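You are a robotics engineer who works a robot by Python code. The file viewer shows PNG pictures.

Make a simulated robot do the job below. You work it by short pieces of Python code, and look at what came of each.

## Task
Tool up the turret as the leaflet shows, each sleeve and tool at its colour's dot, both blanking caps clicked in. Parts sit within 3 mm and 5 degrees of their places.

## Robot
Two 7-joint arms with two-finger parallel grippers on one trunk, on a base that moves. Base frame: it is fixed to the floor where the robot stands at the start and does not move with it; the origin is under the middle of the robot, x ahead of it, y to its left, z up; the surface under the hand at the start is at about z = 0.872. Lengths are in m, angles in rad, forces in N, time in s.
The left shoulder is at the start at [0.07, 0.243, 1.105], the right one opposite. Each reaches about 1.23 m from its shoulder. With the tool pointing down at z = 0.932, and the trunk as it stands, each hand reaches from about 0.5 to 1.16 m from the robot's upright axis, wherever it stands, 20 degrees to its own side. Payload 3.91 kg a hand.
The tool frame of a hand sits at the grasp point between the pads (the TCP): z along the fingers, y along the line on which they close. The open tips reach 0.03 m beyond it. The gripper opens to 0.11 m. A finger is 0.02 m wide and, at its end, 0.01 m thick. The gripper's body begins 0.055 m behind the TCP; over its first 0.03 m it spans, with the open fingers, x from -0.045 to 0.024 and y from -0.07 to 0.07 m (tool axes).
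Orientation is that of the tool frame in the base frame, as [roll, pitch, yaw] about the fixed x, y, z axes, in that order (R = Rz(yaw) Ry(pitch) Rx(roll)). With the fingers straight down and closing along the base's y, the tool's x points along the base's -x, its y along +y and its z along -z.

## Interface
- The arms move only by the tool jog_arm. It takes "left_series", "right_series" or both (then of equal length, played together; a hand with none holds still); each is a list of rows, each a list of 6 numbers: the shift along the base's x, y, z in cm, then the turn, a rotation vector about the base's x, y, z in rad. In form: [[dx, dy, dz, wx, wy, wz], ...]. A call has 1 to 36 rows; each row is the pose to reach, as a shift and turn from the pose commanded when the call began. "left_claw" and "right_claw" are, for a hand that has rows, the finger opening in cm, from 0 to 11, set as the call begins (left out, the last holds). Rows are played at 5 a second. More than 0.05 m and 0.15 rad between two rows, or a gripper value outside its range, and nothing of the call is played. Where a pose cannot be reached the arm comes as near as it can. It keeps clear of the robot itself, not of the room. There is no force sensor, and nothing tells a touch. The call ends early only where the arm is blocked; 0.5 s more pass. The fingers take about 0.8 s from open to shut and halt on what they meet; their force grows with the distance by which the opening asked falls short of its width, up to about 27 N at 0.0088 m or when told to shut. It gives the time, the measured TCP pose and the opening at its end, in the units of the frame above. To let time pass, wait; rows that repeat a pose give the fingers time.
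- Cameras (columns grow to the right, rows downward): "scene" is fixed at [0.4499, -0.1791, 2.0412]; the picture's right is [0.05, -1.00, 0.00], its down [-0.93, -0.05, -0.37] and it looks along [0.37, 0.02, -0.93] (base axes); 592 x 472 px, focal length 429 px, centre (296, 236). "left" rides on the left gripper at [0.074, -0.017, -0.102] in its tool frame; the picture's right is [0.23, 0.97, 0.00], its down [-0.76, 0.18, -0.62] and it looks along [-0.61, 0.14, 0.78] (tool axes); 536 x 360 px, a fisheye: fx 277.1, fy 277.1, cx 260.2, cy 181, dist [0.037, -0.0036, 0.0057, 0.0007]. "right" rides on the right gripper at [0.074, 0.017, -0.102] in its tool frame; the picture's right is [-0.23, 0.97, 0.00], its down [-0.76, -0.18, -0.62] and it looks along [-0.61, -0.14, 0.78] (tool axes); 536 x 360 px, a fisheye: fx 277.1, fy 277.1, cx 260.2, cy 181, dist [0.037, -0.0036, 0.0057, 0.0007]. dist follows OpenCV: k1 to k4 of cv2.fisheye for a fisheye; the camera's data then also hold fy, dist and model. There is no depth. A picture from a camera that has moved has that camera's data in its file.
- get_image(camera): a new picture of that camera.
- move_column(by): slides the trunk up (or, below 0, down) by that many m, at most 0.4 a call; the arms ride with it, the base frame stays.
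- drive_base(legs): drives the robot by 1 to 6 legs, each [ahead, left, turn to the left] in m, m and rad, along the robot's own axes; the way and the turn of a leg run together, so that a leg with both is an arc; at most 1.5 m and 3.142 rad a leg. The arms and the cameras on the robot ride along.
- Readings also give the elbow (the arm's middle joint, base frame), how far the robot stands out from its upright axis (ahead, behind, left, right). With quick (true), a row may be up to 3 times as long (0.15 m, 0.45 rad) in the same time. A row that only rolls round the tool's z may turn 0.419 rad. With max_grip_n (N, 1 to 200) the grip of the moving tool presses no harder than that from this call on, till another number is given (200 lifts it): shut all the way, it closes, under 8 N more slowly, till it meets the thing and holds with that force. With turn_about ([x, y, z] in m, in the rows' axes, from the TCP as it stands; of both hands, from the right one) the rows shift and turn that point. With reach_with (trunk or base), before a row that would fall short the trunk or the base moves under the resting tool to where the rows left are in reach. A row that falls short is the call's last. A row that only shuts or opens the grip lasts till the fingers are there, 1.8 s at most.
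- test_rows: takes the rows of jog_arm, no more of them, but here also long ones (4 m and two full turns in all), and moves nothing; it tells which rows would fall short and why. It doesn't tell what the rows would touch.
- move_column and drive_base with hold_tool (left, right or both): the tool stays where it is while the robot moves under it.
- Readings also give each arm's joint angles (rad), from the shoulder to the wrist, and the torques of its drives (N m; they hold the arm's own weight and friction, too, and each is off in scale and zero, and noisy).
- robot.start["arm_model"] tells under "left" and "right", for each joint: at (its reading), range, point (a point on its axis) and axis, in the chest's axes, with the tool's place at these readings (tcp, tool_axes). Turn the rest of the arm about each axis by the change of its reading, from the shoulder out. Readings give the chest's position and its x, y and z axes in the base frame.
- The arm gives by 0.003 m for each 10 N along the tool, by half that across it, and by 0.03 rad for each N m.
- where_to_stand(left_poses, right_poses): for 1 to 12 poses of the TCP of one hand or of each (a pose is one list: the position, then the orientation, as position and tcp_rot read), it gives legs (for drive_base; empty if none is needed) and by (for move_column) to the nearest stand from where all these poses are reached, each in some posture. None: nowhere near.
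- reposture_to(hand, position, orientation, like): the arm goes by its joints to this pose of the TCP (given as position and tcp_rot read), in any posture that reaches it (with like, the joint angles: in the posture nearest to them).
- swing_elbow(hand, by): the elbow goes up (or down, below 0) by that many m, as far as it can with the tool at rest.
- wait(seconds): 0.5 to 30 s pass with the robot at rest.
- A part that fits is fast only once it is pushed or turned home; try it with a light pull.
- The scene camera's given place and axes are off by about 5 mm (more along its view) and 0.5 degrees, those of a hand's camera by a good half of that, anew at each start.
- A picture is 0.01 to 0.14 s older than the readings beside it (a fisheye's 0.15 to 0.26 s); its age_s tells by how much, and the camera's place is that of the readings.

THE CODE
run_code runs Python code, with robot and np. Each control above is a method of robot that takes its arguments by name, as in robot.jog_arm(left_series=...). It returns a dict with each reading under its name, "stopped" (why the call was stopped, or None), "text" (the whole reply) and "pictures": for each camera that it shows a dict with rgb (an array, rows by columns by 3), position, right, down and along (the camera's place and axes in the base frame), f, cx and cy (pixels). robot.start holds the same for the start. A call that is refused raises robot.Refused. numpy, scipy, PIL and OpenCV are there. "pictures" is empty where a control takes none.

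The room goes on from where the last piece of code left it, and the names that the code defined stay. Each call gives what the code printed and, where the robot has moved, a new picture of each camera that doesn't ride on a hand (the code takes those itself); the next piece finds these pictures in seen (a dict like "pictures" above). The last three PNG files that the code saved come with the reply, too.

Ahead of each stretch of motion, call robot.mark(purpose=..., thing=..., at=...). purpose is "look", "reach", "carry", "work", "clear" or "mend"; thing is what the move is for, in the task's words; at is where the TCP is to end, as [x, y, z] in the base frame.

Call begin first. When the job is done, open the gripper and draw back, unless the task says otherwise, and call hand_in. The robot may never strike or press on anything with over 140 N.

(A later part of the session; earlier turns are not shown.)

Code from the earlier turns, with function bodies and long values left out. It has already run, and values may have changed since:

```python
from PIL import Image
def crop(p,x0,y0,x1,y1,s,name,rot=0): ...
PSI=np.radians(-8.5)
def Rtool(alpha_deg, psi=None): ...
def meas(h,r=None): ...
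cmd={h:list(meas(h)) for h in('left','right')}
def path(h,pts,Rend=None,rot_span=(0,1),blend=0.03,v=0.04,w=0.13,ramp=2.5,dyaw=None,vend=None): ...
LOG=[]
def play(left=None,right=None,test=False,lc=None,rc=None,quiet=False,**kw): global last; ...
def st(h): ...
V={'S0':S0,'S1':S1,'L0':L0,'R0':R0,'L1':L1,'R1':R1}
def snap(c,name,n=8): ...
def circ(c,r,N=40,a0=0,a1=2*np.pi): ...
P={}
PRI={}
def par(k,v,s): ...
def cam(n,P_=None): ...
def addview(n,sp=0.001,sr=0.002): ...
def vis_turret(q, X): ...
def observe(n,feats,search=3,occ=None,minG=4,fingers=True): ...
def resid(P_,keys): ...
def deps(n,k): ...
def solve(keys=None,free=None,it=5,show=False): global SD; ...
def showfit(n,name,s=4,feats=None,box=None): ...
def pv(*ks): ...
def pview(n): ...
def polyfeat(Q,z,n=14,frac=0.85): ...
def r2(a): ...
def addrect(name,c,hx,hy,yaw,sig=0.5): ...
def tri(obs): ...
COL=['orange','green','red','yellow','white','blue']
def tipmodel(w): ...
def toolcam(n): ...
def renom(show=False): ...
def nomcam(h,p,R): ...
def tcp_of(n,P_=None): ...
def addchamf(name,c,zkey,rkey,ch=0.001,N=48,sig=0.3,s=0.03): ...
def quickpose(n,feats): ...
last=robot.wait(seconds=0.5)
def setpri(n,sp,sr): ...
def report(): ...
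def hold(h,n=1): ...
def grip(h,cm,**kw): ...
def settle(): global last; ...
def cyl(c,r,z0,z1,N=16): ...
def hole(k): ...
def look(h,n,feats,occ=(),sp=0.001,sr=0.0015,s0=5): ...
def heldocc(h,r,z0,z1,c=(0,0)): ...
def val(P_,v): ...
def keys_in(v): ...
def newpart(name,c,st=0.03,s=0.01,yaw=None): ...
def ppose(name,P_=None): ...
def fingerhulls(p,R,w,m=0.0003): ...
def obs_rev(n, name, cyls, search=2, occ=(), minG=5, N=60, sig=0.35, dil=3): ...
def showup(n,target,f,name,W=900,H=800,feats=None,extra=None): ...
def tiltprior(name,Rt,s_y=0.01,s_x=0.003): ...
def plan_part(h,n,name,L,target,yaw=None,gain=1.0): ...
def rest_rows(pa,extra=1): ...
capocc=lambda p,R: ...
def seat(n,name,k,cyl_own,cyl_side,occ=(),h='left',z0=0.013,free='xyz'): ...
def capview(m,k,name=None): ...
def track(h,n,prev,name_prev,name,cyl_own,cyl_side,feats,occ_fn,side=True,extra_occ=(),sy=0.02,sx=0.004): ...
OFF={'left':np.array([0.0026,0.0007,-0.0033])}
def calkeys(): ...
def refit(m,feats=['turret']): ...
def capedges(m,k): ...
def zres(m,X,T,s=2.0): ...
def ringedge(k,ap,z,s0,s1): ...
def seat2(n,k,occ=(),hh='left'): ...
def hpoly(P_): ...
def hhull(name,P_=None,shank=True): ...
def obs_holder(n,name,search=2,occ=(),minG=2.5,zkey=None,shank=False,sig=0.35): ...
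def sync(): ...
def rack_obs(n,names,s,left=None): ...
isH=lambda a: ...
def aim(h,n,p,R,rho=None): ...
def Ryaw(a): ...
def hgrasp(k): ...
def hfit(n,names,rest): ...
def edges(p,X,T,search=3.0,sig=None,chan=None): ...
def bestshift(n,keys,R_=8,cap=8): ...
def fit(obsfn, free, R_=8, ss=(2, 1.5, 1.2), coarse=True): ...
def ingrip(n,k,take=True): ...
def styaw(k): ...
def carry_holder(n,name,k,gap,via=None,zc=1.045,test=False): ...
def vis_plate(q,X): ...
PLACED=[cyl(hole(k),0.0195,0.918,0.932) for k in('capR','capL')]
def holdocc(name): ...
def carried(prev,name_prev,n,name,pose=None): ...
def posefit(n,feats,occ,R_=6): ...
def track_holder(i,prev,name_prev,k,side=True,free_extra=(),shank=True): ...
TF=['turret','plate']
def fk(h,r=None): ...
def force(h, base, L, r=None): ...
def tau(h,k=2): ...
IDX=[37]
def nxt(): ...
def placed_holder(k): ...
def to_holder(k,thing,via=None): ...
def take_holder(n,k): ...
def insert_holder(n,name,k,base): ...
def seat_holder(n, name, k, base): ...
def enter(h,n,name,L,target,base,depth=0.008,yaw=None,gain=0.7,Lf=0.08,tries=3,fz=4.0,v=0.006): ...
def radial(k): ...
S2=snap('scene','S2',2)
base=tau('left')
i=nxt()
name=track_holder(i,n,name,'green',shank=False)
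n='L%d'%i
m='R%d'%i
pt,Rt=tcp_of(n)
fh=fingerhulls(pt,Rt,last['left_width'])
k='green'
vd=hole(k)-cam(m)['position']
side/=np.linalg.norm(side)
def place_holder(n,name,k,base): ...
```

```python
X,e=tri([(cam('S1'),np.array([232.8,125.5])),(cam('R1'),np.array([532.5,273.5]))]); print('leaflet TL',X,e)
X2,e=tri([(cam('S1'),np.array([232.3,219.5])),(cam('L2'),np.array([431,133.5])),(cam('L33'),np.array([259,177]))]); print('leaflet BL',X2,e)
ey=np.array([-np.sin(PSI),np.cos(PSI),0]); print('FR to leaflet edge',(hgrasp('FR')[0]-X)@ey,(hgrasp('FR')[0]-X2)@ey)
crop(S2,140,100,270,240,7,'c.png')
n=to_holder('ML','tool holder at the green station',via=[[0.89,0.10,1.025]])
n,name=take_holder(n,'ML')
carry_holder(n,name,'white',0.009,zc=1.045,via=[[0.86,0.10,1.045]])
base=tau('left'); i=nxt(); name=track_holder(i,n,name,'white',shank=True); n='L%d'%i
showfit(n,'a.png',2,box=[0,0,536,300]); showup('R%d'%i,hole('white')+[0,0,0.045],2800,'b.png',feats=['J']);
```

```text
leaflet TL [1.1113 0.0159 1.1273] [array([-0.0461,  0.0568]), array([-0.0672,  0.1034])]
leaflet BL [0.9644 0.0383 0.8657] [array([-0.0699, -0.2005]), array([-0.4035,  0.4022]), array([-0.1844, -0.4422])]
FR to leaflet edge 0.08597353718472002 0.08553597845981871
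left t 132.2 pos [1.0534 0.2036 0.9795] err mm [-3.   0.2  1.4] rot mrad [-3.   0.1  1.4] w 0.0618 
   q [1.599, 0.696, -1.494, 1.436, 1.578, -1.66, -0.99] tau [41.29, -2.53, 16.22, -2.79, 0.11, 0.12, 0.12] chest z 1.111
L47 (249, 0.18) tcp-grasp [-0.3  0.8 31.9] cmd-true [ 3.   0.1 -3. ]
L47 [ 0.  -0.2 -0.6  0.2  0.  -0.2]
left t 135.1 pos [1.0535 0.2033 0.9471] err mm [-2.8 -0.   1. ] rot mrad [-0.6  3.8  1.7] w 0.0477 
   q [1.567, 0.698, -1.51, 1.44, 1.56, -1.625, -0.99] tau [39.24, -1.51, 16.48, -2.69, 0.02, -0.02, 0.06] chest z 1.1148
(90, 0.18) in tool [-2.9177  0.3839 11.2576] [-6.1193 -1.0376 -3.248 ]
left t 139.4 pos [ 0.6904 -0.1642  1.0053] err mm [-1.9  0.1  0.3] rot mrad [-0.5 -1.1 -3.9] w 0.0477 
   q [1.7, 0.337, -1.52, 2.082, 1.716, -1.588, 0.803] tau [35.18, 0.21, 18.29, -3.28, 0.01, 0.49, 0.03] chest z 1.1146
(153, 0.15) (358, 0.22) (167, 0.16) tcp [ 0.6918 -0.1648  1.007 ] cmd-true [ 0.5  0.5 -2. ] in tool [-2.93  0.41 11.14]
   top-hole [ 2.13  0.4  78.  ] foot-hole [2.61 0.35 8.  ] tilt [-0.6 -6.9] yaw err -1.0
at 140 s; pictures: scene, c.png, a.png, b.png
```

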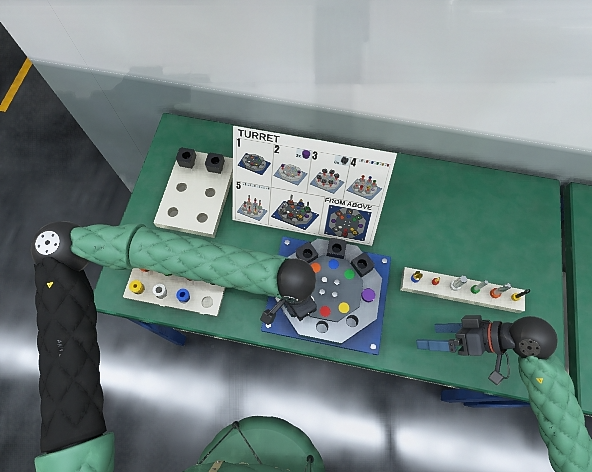

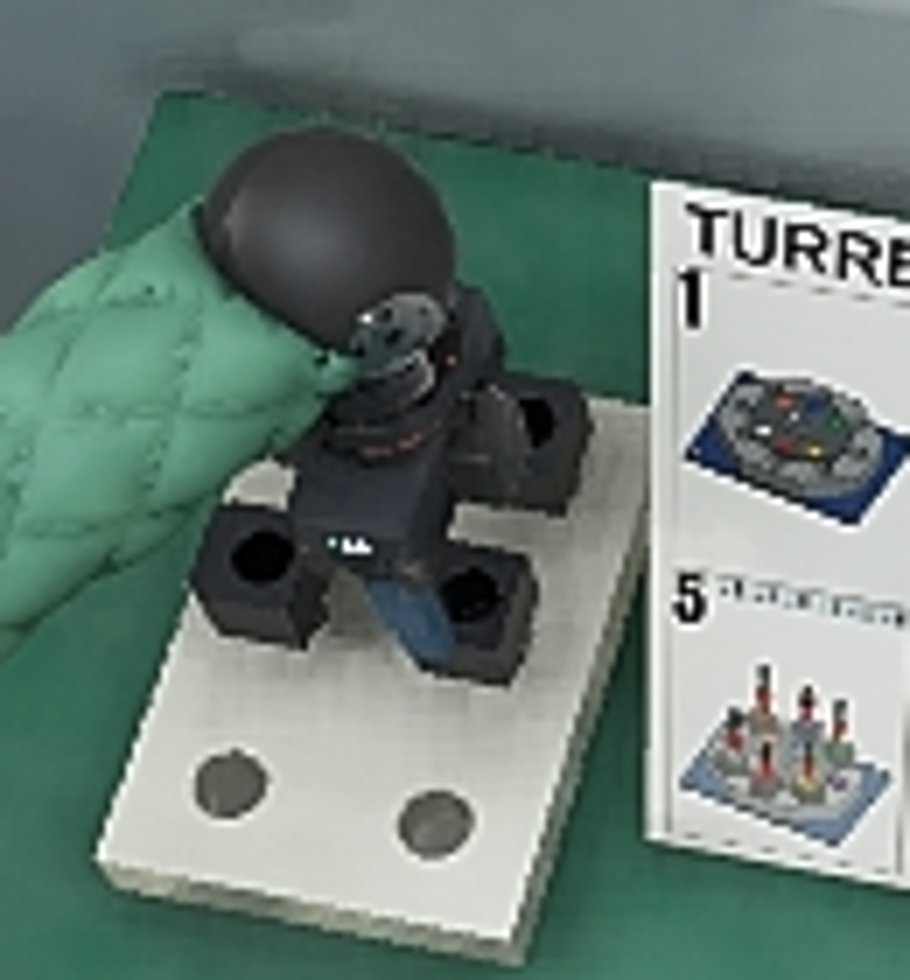

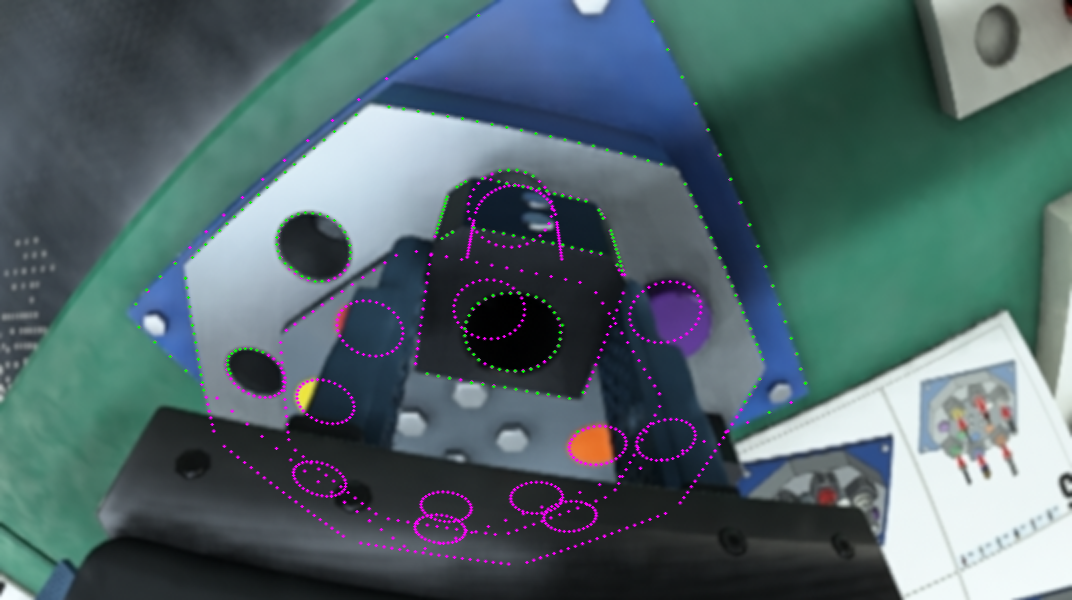

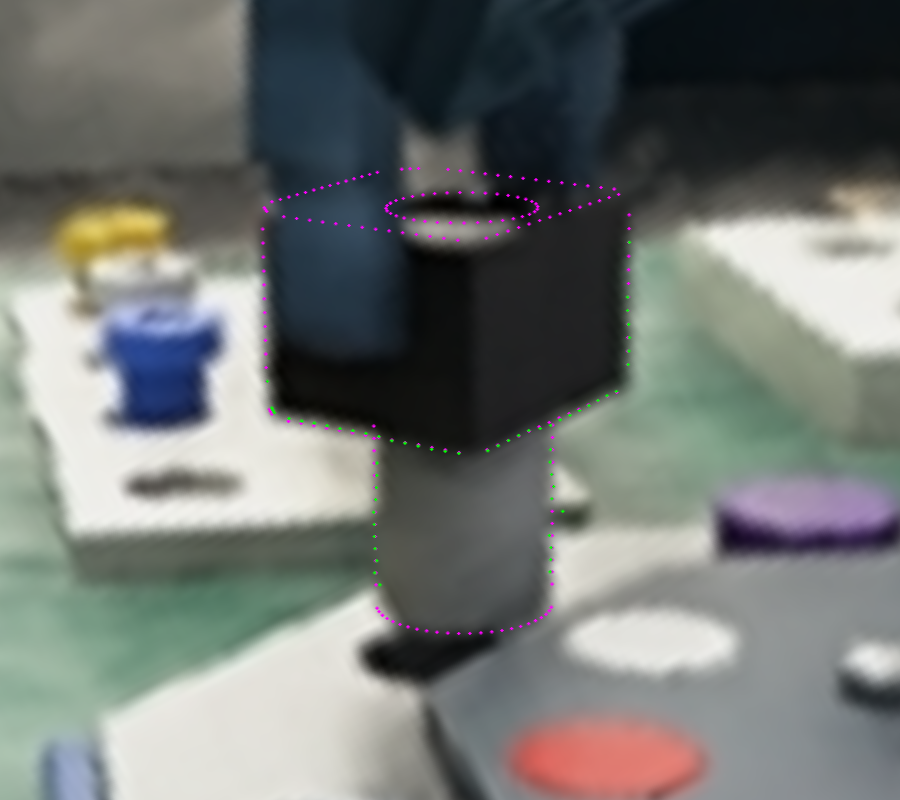

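```python
ok=place_holder(n,name,'white',base); print(ok)
if ok:
    n=to_holder('FL','tool holder at the white station',via=[[0.87,0.10,1.025]])
    n,name=take_holder(n,'FL')
    carry_holder(n,name,'red',0.009,zc=1.06,via=[[0.86,0.12,1.06]])
    base=tau('left'); i=nxt(); name=track_holder(i,n,name,'red',shank=True); n='L%d'%i
    showfit(n,'a.png',2,box=[0,0,536,300]); showup('R%d'%i,hole('red')+[0,0,0.045],2800,'c.png',feats=['J']);
```

```text
enter: force [-0.4 -0.5  1.5] z lag 0.5
seat: force [1.3 0.4 3.7]
(128, 0.19) (287, 0.23) (106, 0.2) tcp [ 0.6892 -0.165   0.9631] cmd-true [ 2.2  1.  -5.3] in tool [-2.93  0.38 11.28]
   top-hole [-0.53  0.16 34.05] foot-hole [  0.05  -0.01 -35.95] tilt [-2.4 -8.3] yaw err -2.2
True
left t 148.2 pos [1.137  0.1893 0.9808] err mm [-3.2 -1.1  2.7] rot mrad [-3.   0.1  2.5] w 0.0619 
   q [1.618, 0.541, -1.518, 1.14, 1.576, -1.648, -1.129] tau [44.16, -2.16, 13.69, -1.96, -0.11, 0.37, 0.21] chest z 1.1097
L51 (181, 0.19) tcp-grasp [-0.3 -1.3 32.4] cmd-true [ 2.9  2.  -3.5]
L51 [ 0.1 -0.5 -0.3  0.3 -0.2  0.1]
left t 151.3 pos [1.1386 0.19   0.9471] err mm [-1.6 -0.8  1.1] rot mrad [-1.5 -0.3  0. ] w 0.0481 
   q [1.59, 0.545, -1.538, 1.145, 1.567, -1.607, -1.129] tau [42.79, 0.08, 15.65, -1.38, 0.14, 0.14, -0.11] chest z 1.1088
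(95, 0.28) in tool [-2.5176  0.4537 10.9511] [-0.7026 -1.4896 -6.5948]
left t 156.9 pos [ 0.6476 -0.2351  1.0051] err mm [-2.6  0.2  0.4] rot mrad [-1.1  3.2 -3.7] w 0.0481 
   q [1.792, 0.192, -1.581, 2.049, 1.773, -1.494, 1.688] tau [34.1, 3.27, 18.75, -4.1, 0.31, 0.09, -0.06] chest z 1.11
(125, 0.16) (307, 0.23) (190, 0.21) tcp [ 0.6488 -0.2345  1.0071] cmd-true [ 1.4 -0.8 -2.4] in tool [-2.8   0.48 11.22]
   top-hole [ 1.4   1.61 78.03] foot-hole [1.54 1.41 8.03] tilt [-2.9 -1.9] yaw err 0.6
at 157 s; pictures: scene, b.png, a.png, c.png
```

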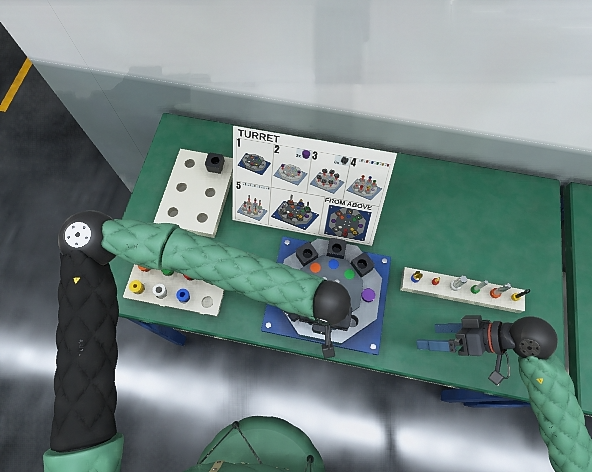

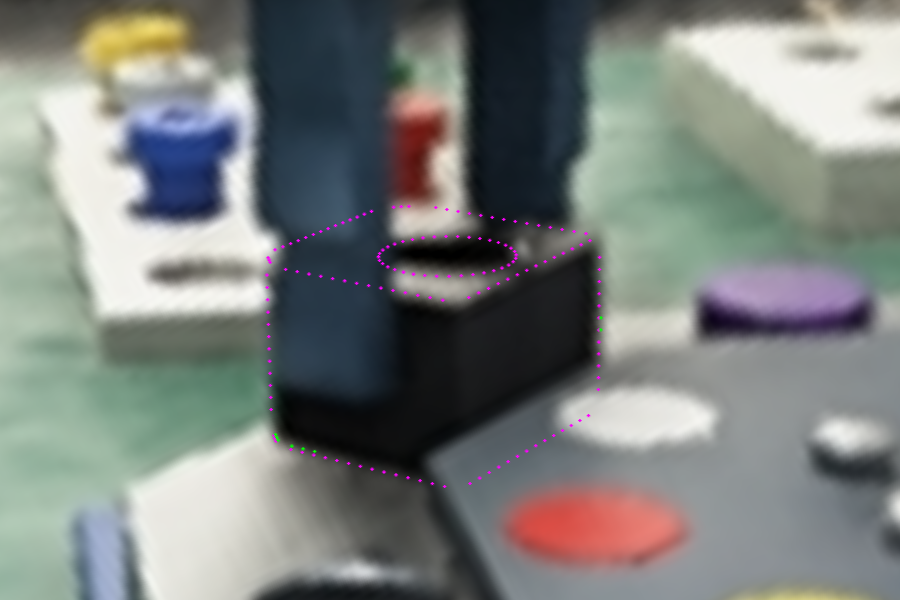

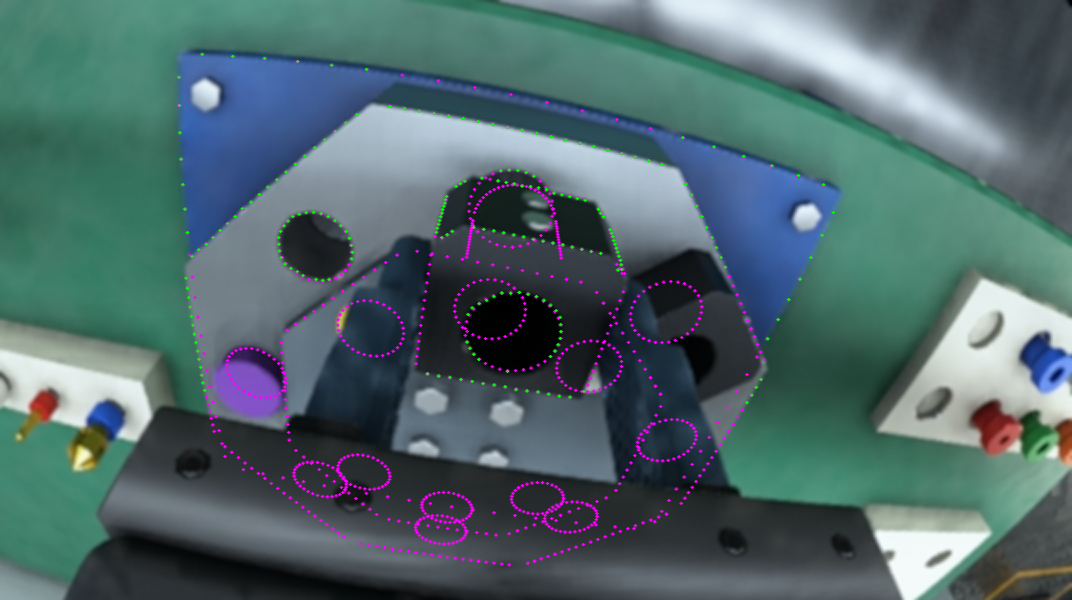

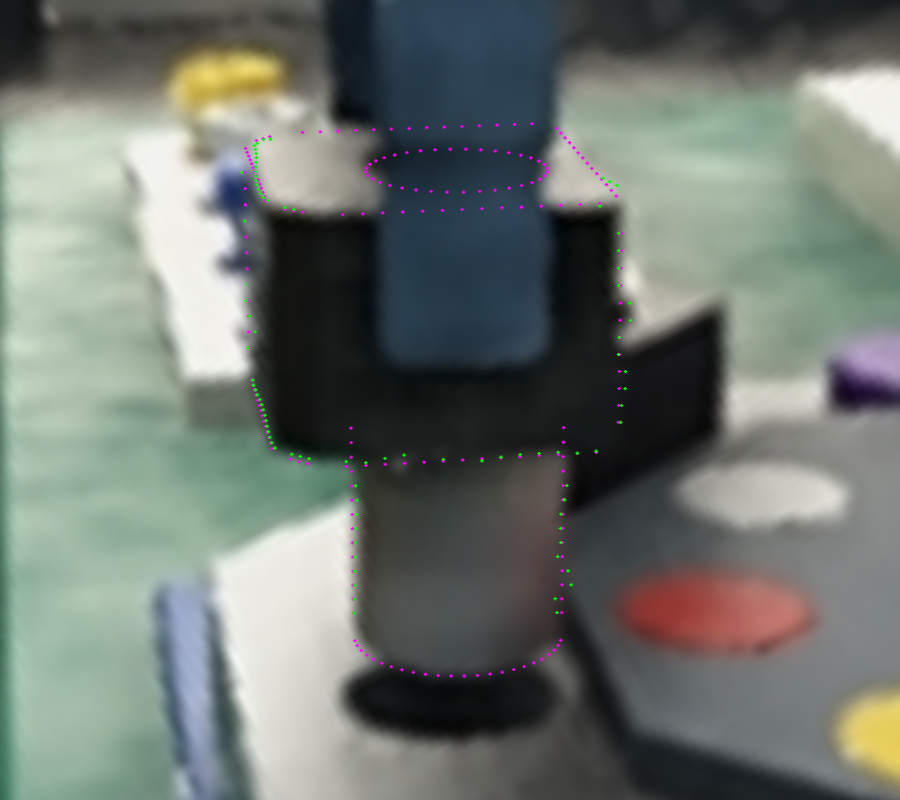

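```python
ok=place_holder(n,name,'red',base); print(ok)
pr_,Rr_=meas('right')
rp=np.vstack([pr_+Rr_.apply([[x,s*y,z] for z in np.linspace(-0.085,0.03,12) for x in(-0.012,0.012) for y in(0.055,0.068)]) for s in(-1,1)]+[pr_+Rr_.apply([[x,y,-0.055] for x in(-0.045,0.024) for y in(-0.07,0,0.07)])])
def leftpts(p,R):
    return p+R.apply([[x,y,z] for x in(0.05,0.10) for y in(-0.042,0.008) for z in(-0.085,-0.135)]+[[x,y,z] for x in(-0.045,0.024) for y in(-0.07,0,0.07) for z in(-0.055,-0.1)]+[[0,s*0.045,0.03] for s in(-1,1)])
for z in(0.962,0.985,1.005,1.03,1.06):
    lp=leftpts(hole('yellow')*[1,1,0]+[0,0,z],Ryaw(styaw('yellow'))); print(z,np.linalg.norm(lp[:,None]-rp[None],axis=2).min().round(3))
print(pr_+Rr_.apply([[0,0.06,0.03],[0,-0.06,0.03]]))
```

```text
enter: force [-0.5 -1.5 -1.3] z lag -0.1
seat: force [0.4 1.3 3.8]
(115, 0.2) (251, 0.27) (156, 0.22) tcp [ 0.6468 -0.2363  0.9631] cmd-true [ 2.3  0.6 -5.2] in tool [-2.81  0.54 11.24]
   top-hole [-0.5  -0.06 34.09] foot-hole [  0.17   0.02 -35.91] tilt [ 1.  -9.5] yaw err 1.9
True
0.962 0.039
0.985 0.03
1.005 0.035
1.03 0.052
1.06 0.076
[[ 0.5957 -0.4427  1.0622]
 [ 0.649  -0.5111  0.9793]]
at 161 s; pictures: scene, b.png
```

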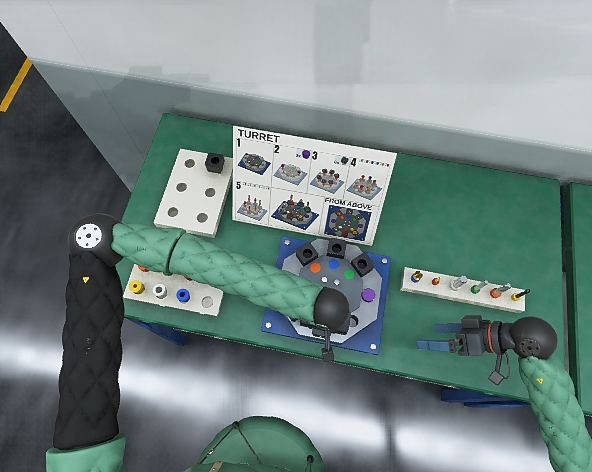

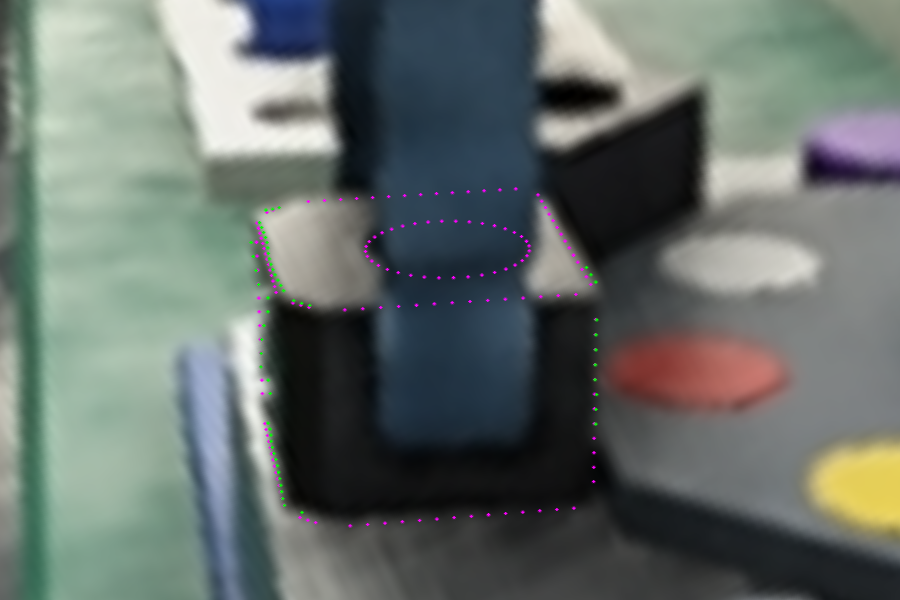

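```python
n=to_holder('FR','tool holder at the red station',via=[[0.89,0.14,1.025]])
showfit(n,'a.png',2,box=[0,0,536,360])
n,name=take_holder(n,'FR')
carry_holder(n,name,'yellow',0.009,zc=1.06,via=[[0.88,0.14,1.06]],test=True)
```

```text
left t 166.6 pos [1.121  0.1014 0.9787] err mm [-5.4 -0.5  0.6] rot mrad [-0.4 -2.6 -2.3] w 0.0619 
   q [1.63, 0.468, -1.546, 1.19, 1.599, -1.627, -1.007] tau [44.31, -1.62, 14.05, -1.9, 0.11, 0.06, 0.02] chest z 1.1094
L55 (122, 0.15) tcp-grasp [-2.9 -0.  30.8] cmd-true [ 5.4  0.8 -1.9]
L55 [-0.2 -0.3 -0.9  0.2 -0.3 -0. ]
left t 169.5 pos [1.1243 0.1023 0.9488] err mm [-2.6  0.3  2.5] rot mrad [ 1.3 -3.3 -3.4] w 0.0479 
   q [1.597, 0.466, -1.552, 1.185, 1.578, -1.6, -1.012] tau [44.21, 0.07, 15.07, -1.25, 0.05, 0.3, 0.12] chest z 1.1113
(102, 0.25) in tool [-3.3759  0.3724 11.5647] [ 1.1943 -0.6055 -3.1585]
30 rows; every row is in reach
at 170 s; pictures: scene, a.png
```

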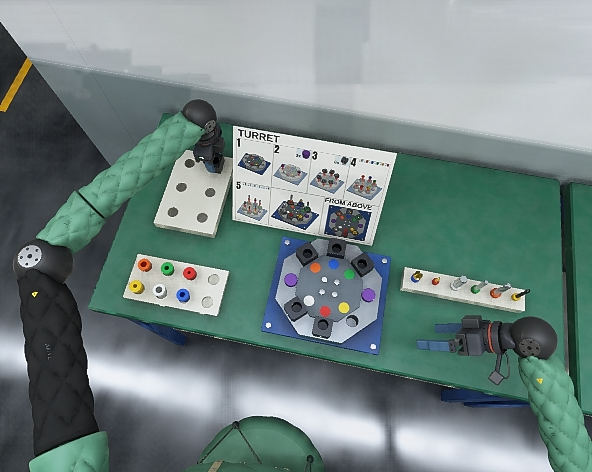

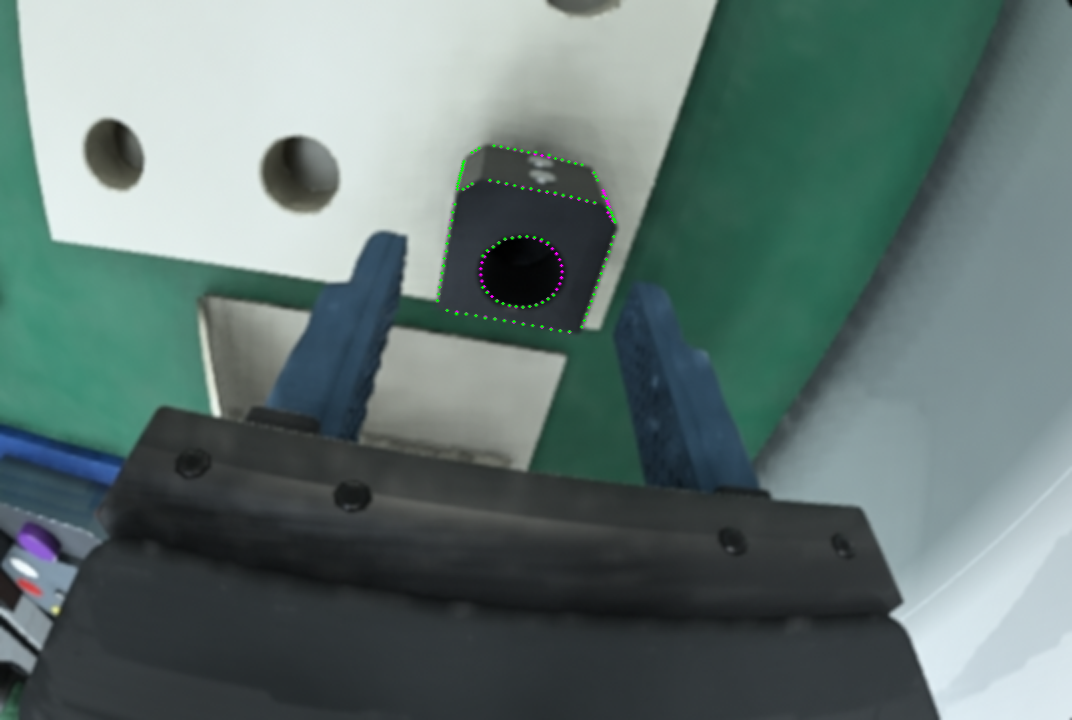

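```python
carry_holder(n,name,'yellow',0.009,zc=1.06,via=[[0.88,0.14,1.06]])
base=tau('left'); i=nxt(); name=track_holder(i,n,name,'yellow',shank=True); n='L%d'%i
showfit(n,'a.png',2,box=[0,0,536,300]); showup('R%d'%i,hole('yellow')+[0,0,0.045],2400,'c.png',feats=['J']);
```

```text
left t 176.1 pos [ 0.6676 -0.3137  1.0092] err mm [-1.9  1.8  3.9] rot mrad [-2.3  2.1 -1.6] w 0.0479 
   q [1.876, 0.049, -1.656, 1.88, 1.836, -1.41, 2.424] tau [35.38, 9.6, 18.0, -5.02, 0.09, 0.2, -0.15] chest z 1.1112
(100, 0.14) (177, 0.24) (211, 0.2) tcp [ 0.6685 -0.3125  1.0103] cmd-true [ 1. -3. -5.] in tool [-3.5   0.35 11.91]
   top-hole [ 1.68  3.95 80.57] foot-hole [ 1.92  3.84 10.57] tilt [-1.7 -3.4] yaw err -6.4
at 177 s; pictures: scene, a.png, c.png
```

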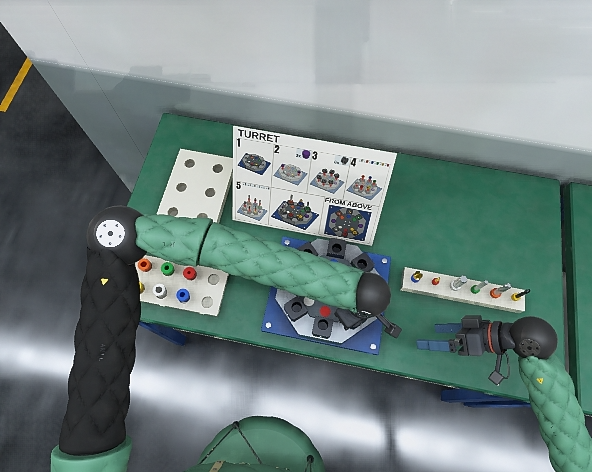

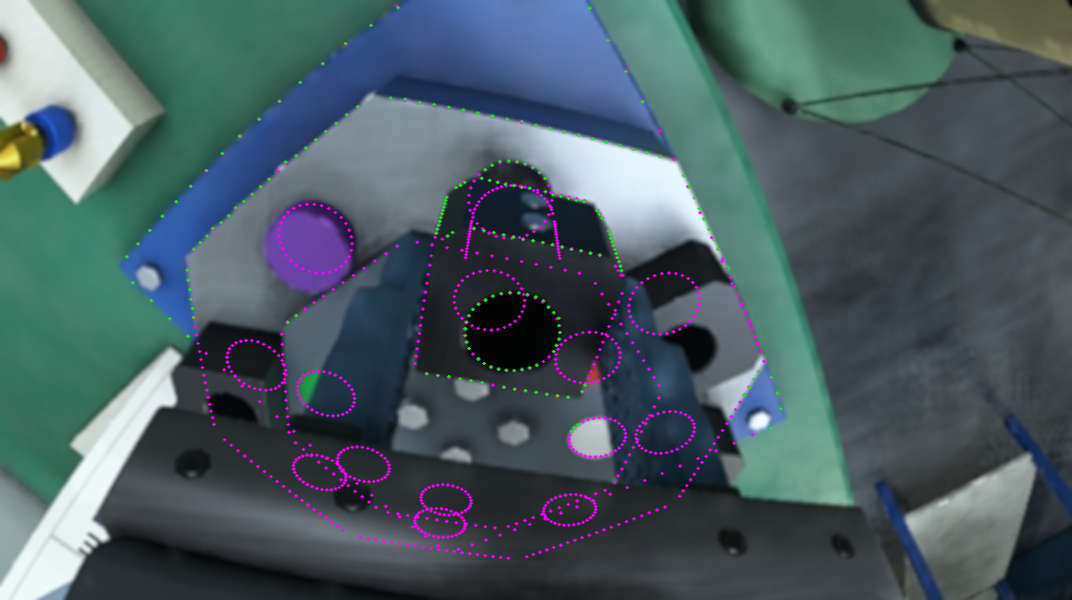

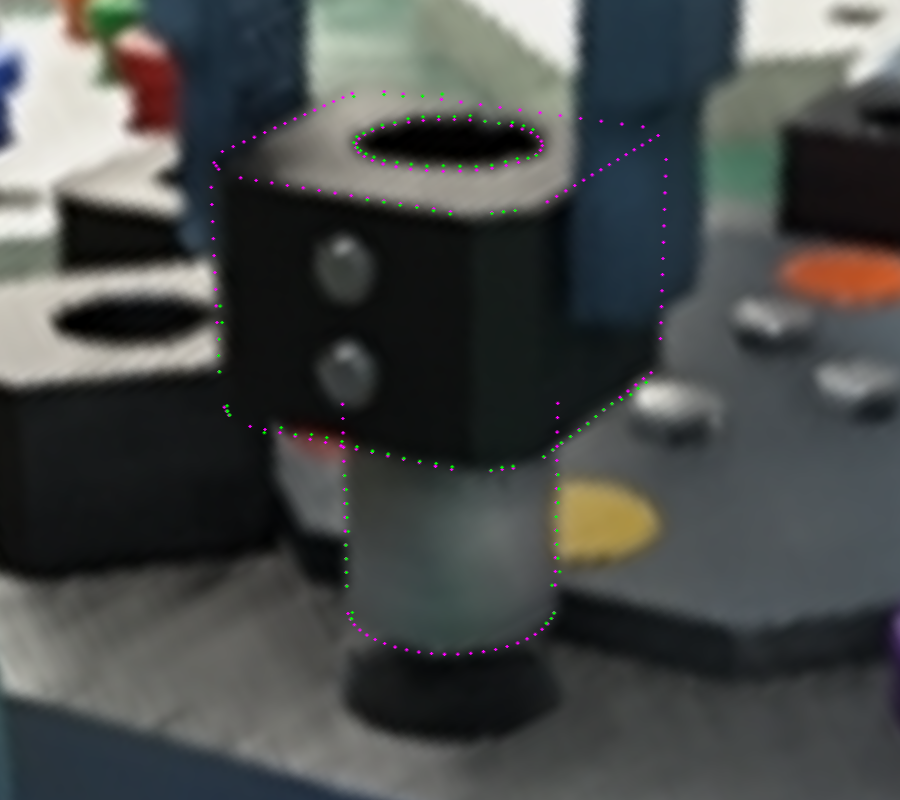

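```python
print(last['text']); print(LOG[-2][1]['right_joint torques'],LOG[-2][1]['right_position'])
crop(snap('scene','S3',2),40,190,460,472,3,'a.png'); crop(V['R%d'%i],0,0,536,360,2,'b.png')
```

```text
time_s: 176.6
left_position: [0.6679, -0.3134, 1.0091]
left_tcp_rot: [-3.141, -0.003, -2.51]
left_width: 0.0479
left_joint angles: [1.876, 0.049, -1.656, 1.88, 1.836, -1.41, 2.424]
left_joint torques: [36.01, 6.97, 18.24, -5.2, 0.14, -0.02, 0.06]
left_elbow: [0.7348, 0.1836, 1.2734]
right_position: [0.6202, -0.5008, 1.039]
right_tcp_rot: [2.29, 0.406, -2.904]
right_width: 0.11
right_joint angles: [2.693, 1.923, -2.36, 2.243, -0.894, 1.447, -2.99]
right_joint torques: [17.47, -27.01, 19.19, 1.58, 0.58, -0.4, 0.29]
right_elbow: [0.1739, -0.8091, 0.9537]
trunk travel left (down, up): [-0.557, 0.383]
robot x, y, heading: [0.146, -0.0506, 0.008]
stands out: [0.681, 0.27, 0.315, 0.854]
chest position: [0.1545, -0.0569, 1.1112]
chest axes: [[1.0, 0.0049, -0.0071], [-0.0049, 1.0, 0.0057], [0.0071, -0.0057, 1.0]]
[17.96, -27.53, 17.88, 1.51, 0.61, -0.41, 0.26] [0.6201, -0.5006, 1.0391]
at 177 s; pictures: a.png, b.png
```

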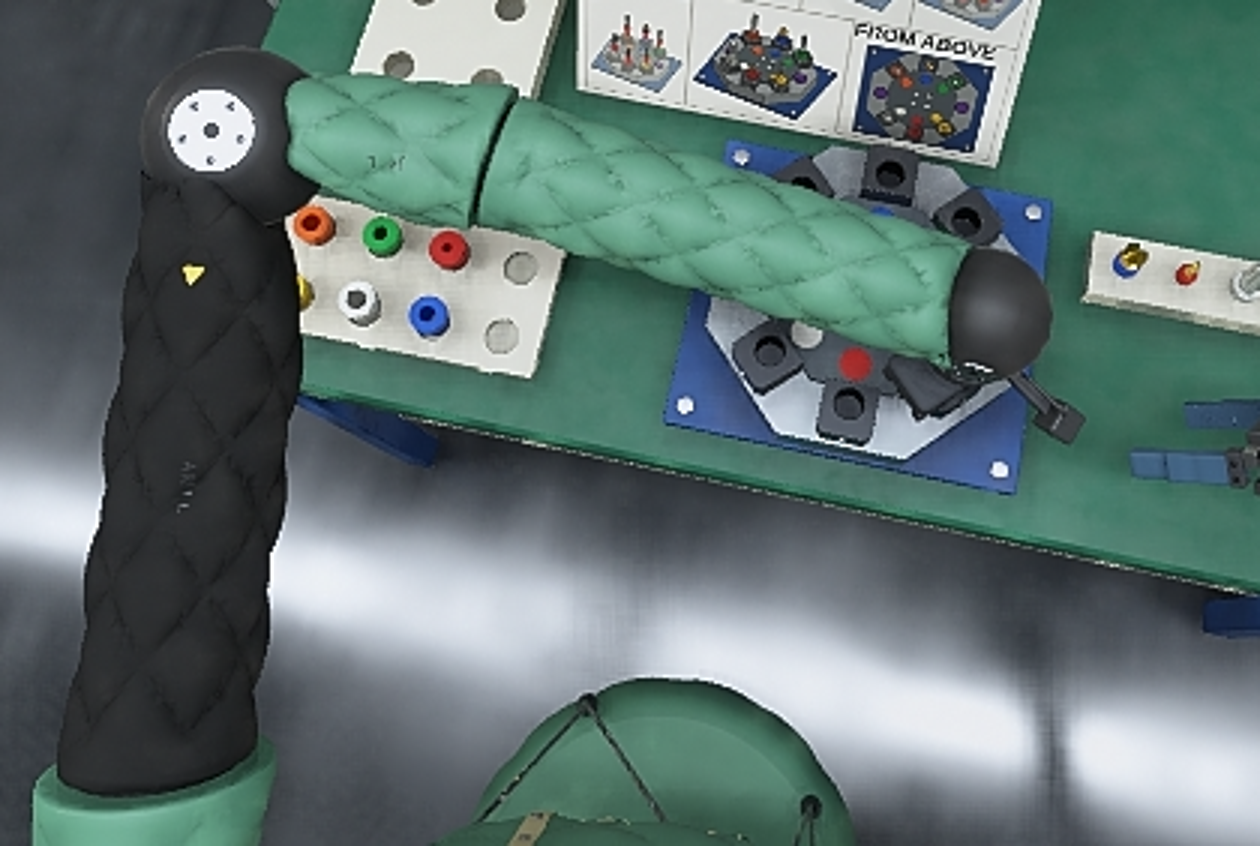

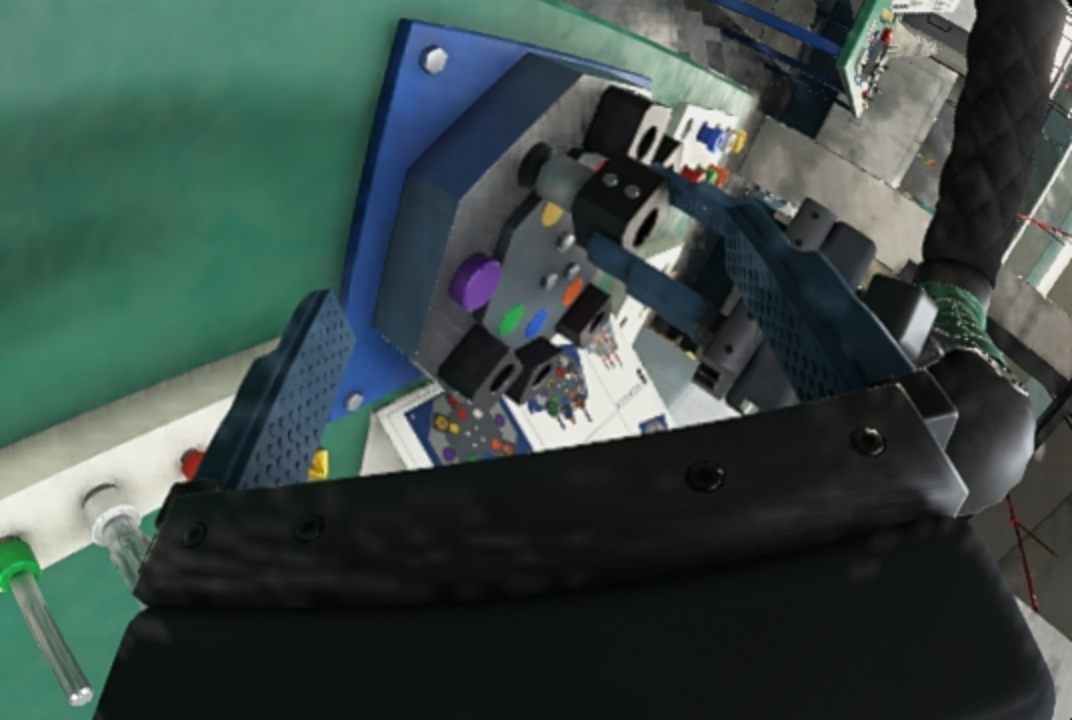

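```python
RHO=0.4
p,R=plan_part('left',n,name,P['hL'],hole('yellow')+0.0006*radial('yellow')+[0,0,0.0035],yaw=styaw('yellow'),gain=0.7)
play(path('left',[p],R,v=0.006)); settle()
base=tau('left'); i=nxt(); name=track_holder(i,n,name,'yellow',shank=True); n='L%d'%i
RHO=0.6
ok=place_holder(n,name,'yellow',base); print(ok); RHO=0.15
```

```text
left t 177.7 pos [ 0.6653 -0.3181  1.0016] err mm [-3.  -0.6  2.2] rot mrad [ 0.1 -1.8 -0.1] w 0.0479 
   q [1.869, 0.038, -1.663, 1.874, 1.829, -1.405, 2.436] tau [35.6, 6.51, 17.7, -5.19, 0.29, 0.09, 0.27] chest z 1.1112
(85, 0.09) (145, 0.21) (201, 0.25) tcp [ 0.6673 -0.3179  1.0027] cmd-true [ 1.   0.4 -3.3] in tool [-3.33  0.34 11.66]
   top-hole [ 0.24 -1.5  73.19] foot-hole [ 0.49 -1.58  3.19] tilt [-1.1 -3.5] yaw err -0.4
enter: force [-0.7  1.6  0.2] z lag 0.3
seat: force [-0.4 -2.9  6.3]
(97, 0.17) (136, 0.24) (171, 0.28) tcp [ 0.6662 -0.3167  0.9642] cmd-true [ 1.9  0.9 -5.9] in tool [-3.41  0.31 11.75]
   top-hole [-0.8  -0.26 34.66] foot-hole [ -0.49  -0.2  -35.34] tilt [ 0.8 -4.4] yaw err -2.8
True
at 182 s; pictures: scene, b.png
```

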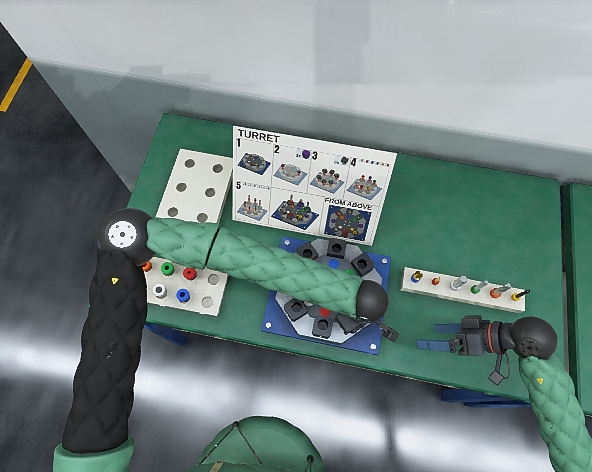

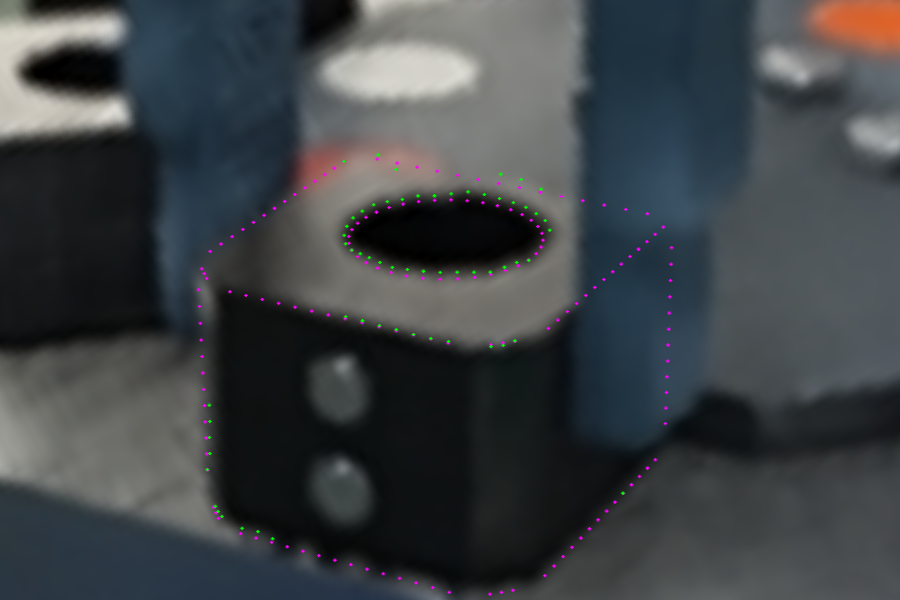

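```python
par('sT',0.008,0.004); par('sL',0.036,0.002); par('sS',0.012,0.002); P['sr']=0.0169
SLV=[(0,'sT','sr',0.0008,0.0003,'tnsb'),('sT','sL','sS',0,0.001,'sb')]
SLVr=[(0,'sT','sr',0.0008,0.0003,'tnsb'),('sT',0.028,'sS',0,0.001,'s')]
for k in COL: newpart('q'+k,[P['s'+k+'x'],P['s'+k+'y'],P['sz']],st=0.002,s=0.002)
pairs=[('L38','orange'),('L38','green'),('L38','red'),('L33','red'),('L33','green'),('L24','red'),('L0','red'),('L0','green'),('L0','blue'),('R49','blue'),('R50','blue')]
for s in(3,2,1.5,1.2):
    ks=[obs_rev(a,'q'+b,SLVr if a[0]=='L' else [(0,'sT','sr',0.0008,0.0003,'nsb'),SLVr[1]],s) for a,b in pairs]
    solve(ks,free=lambda a:a[0]=='q' or a in('sT','sS'),it=3)
pv('sT','sS','sr')
ims=[showup(a,ppose('q'+b)[0]-[0,0,0.01],f,None,450,450,feats=['q'+b]) for a,b,f in(('L38','orange',2200),('L38','red',2500),('L33','red',2200),('R49','blue',5500))]
Image.fromarray(np.vstack([np.hstack(ims[:2]),np.hstack(ims[2:])])).save('a.png')
```

```text
sT=10.42(0.13)  sS=11.53(0.23)  sr=16.90(0.00)
at 182 s; pictures: a.png
```

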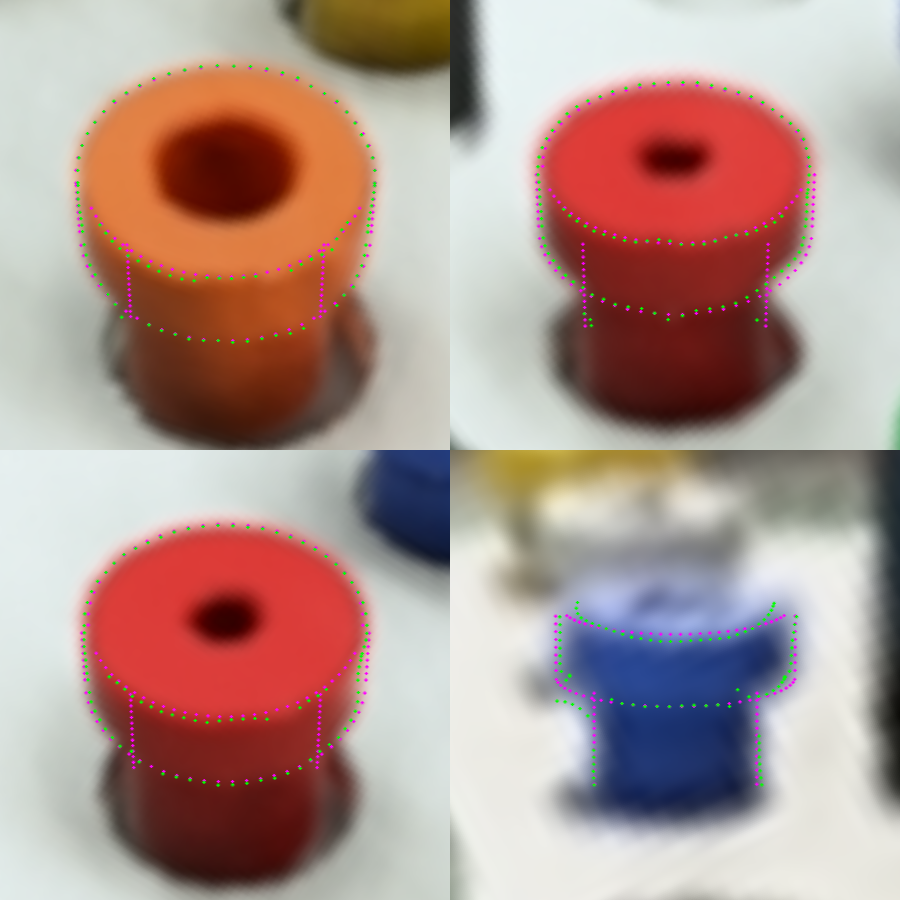

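```python
P['sT']=0.0102; P['sS']=0.0119
SLEFT=list(COL); SG=0.0225
def to_sleeve(k,thing):
    c0=cmd['left'][0].copy()
    robot.mark(purpose='clear',thing=thing,at=list(c0+[0,0,0.03]))
    if last['left_width']>0.04: grip('left',5.8,quiet=True)
    else: grip('left',4.7,quiet=True)
    g=np.array([P['s'+k+'x'],P['s'+k+'y'],P['sz']+SG]); tgt=g+[0,0,0.022]+OFF['left']; zc=1.015
    pts=[[c0[0],c0[1],zc],[tgt[0],tgt[1],zc-0.015],tgt]
    L=np.cumsum(np.linalg.norm(np.diff(np.array([c0]+pts),axis=0),axis=1))
    x=cmd['left'][1].apply([1,0,0]); a=np.degrees(np.arctan2(x[1],x[0])-PSI); a=a if a>-80 else a+360
    robot.mark(purpose='reach',thing=k+' sleeve',at=list(g))
    play(path('left',pts,Rtool(90),rot_span=(0.045/L[-1],L[-2]/L[-1]),blend=[0.025,0.04],dyaw=np.radians(90-a)),quiet=True); settle()
    n='L%d'%nxt(); snap('left',n); addview(n,0.001,0.0015)
    o=posefit(n,['rackS']+['s'+j for j in SLEFT],[])
    for x in 'xy': PRI['s'+k+x]=(P['s'+k+x],0.0004)
    solve([(n,j) for j in ['rackS']+['s'+j for j in SLEFT]],free=lambda a:a.startswith(f'v{n}_') or a in('s'+k+'x','s'+k+'y'),it=2)
    g=np.array([P['s'+k+'x'],P['s'+k+'y'],P['sz']+SG])
    pt,Rt=tcp_of(n); print(n,o,'tcp-grasp',np.round((pt-g)*1e3,1),'cmd-true',np.round((cmd['left'][0]-pt)*1e3,1)); pview(n)
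    assert o[1]<0.4 and np.linalg.norm((pt-g)[:2])<0.007
    return n
def take_sleeve(n,k):
    g=np.array([P['s'+k+'x'],P['s'+k+'y'],P['sz']+SG]); p,R=aim('left',n,g,Rtool(90))
    play(path('left',[p],R,v=0.012),quiet=True); grip('left',0,quiet=True); print('width',last['left_width'])
    assert 0.031<last['left_width']<0.035
    SLEFT.remove(k); n='L%d'%nxt(); snap('left',n); addview(n,0.001,0.0015)
    o=posefit(n,['rackS']+['s'+j for j in SLEFT],[cyl(g,0.02,0.875,0.905)]); pt,Rt=tcp_of(n)
    name='G'+k; newpart(name,g-[0,0,SG],st=0.003,s=0.002); PRI[name+'z']=(P['sz'],0.0003); fh=fingerhulls(pt,Rt,last['left_width'])
    o2=fit(lambda s,g_:[obs_rev(n,name,SLV[:1],s,fh,minG=5 if g_ is None else g_)],lambda a:a[:-1]==name,R_=5)
    print(o,o2[1:],'in tool',np.round(Rt.inv().apply(ppose(name)[0]-pt)*1e3,2))
    return n,name
n=to_sleeve('orange','tool holder at the yellow station'); showfit(n,'a.png',2,box=[0,0,536,300])
n,name=take_sleeve(n,'orange'); showup(n,ppose(name)[0]-[0,0,0.01],2200,'b.png',feats=[name])
m='R%d'%IDX[0]; snap('right',m); addview(m,0.0012,0.0015); print(posefit(m,TF,PLACED,4)); mfree=m
Sfree=snap('scene','S4',3); addview('S4'); crop(Sfree,255,225,400,365,6,'c.png')
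```

```text
L60 (127, 0.23) tcp-grasp [-0.  -1.3 22.8] cmd-true [ 2.3  2.  -3.9]
L60 [-0.6 -0.4 -0.4  0.4  0.4  0.1]
width 0.0331
(67, 0.16) (61, 0.41) in tool [-0.75  0.45 22.44]
(150, 0.25)
at 190 s; pictures: scene, a.png, b.png, c.png
```

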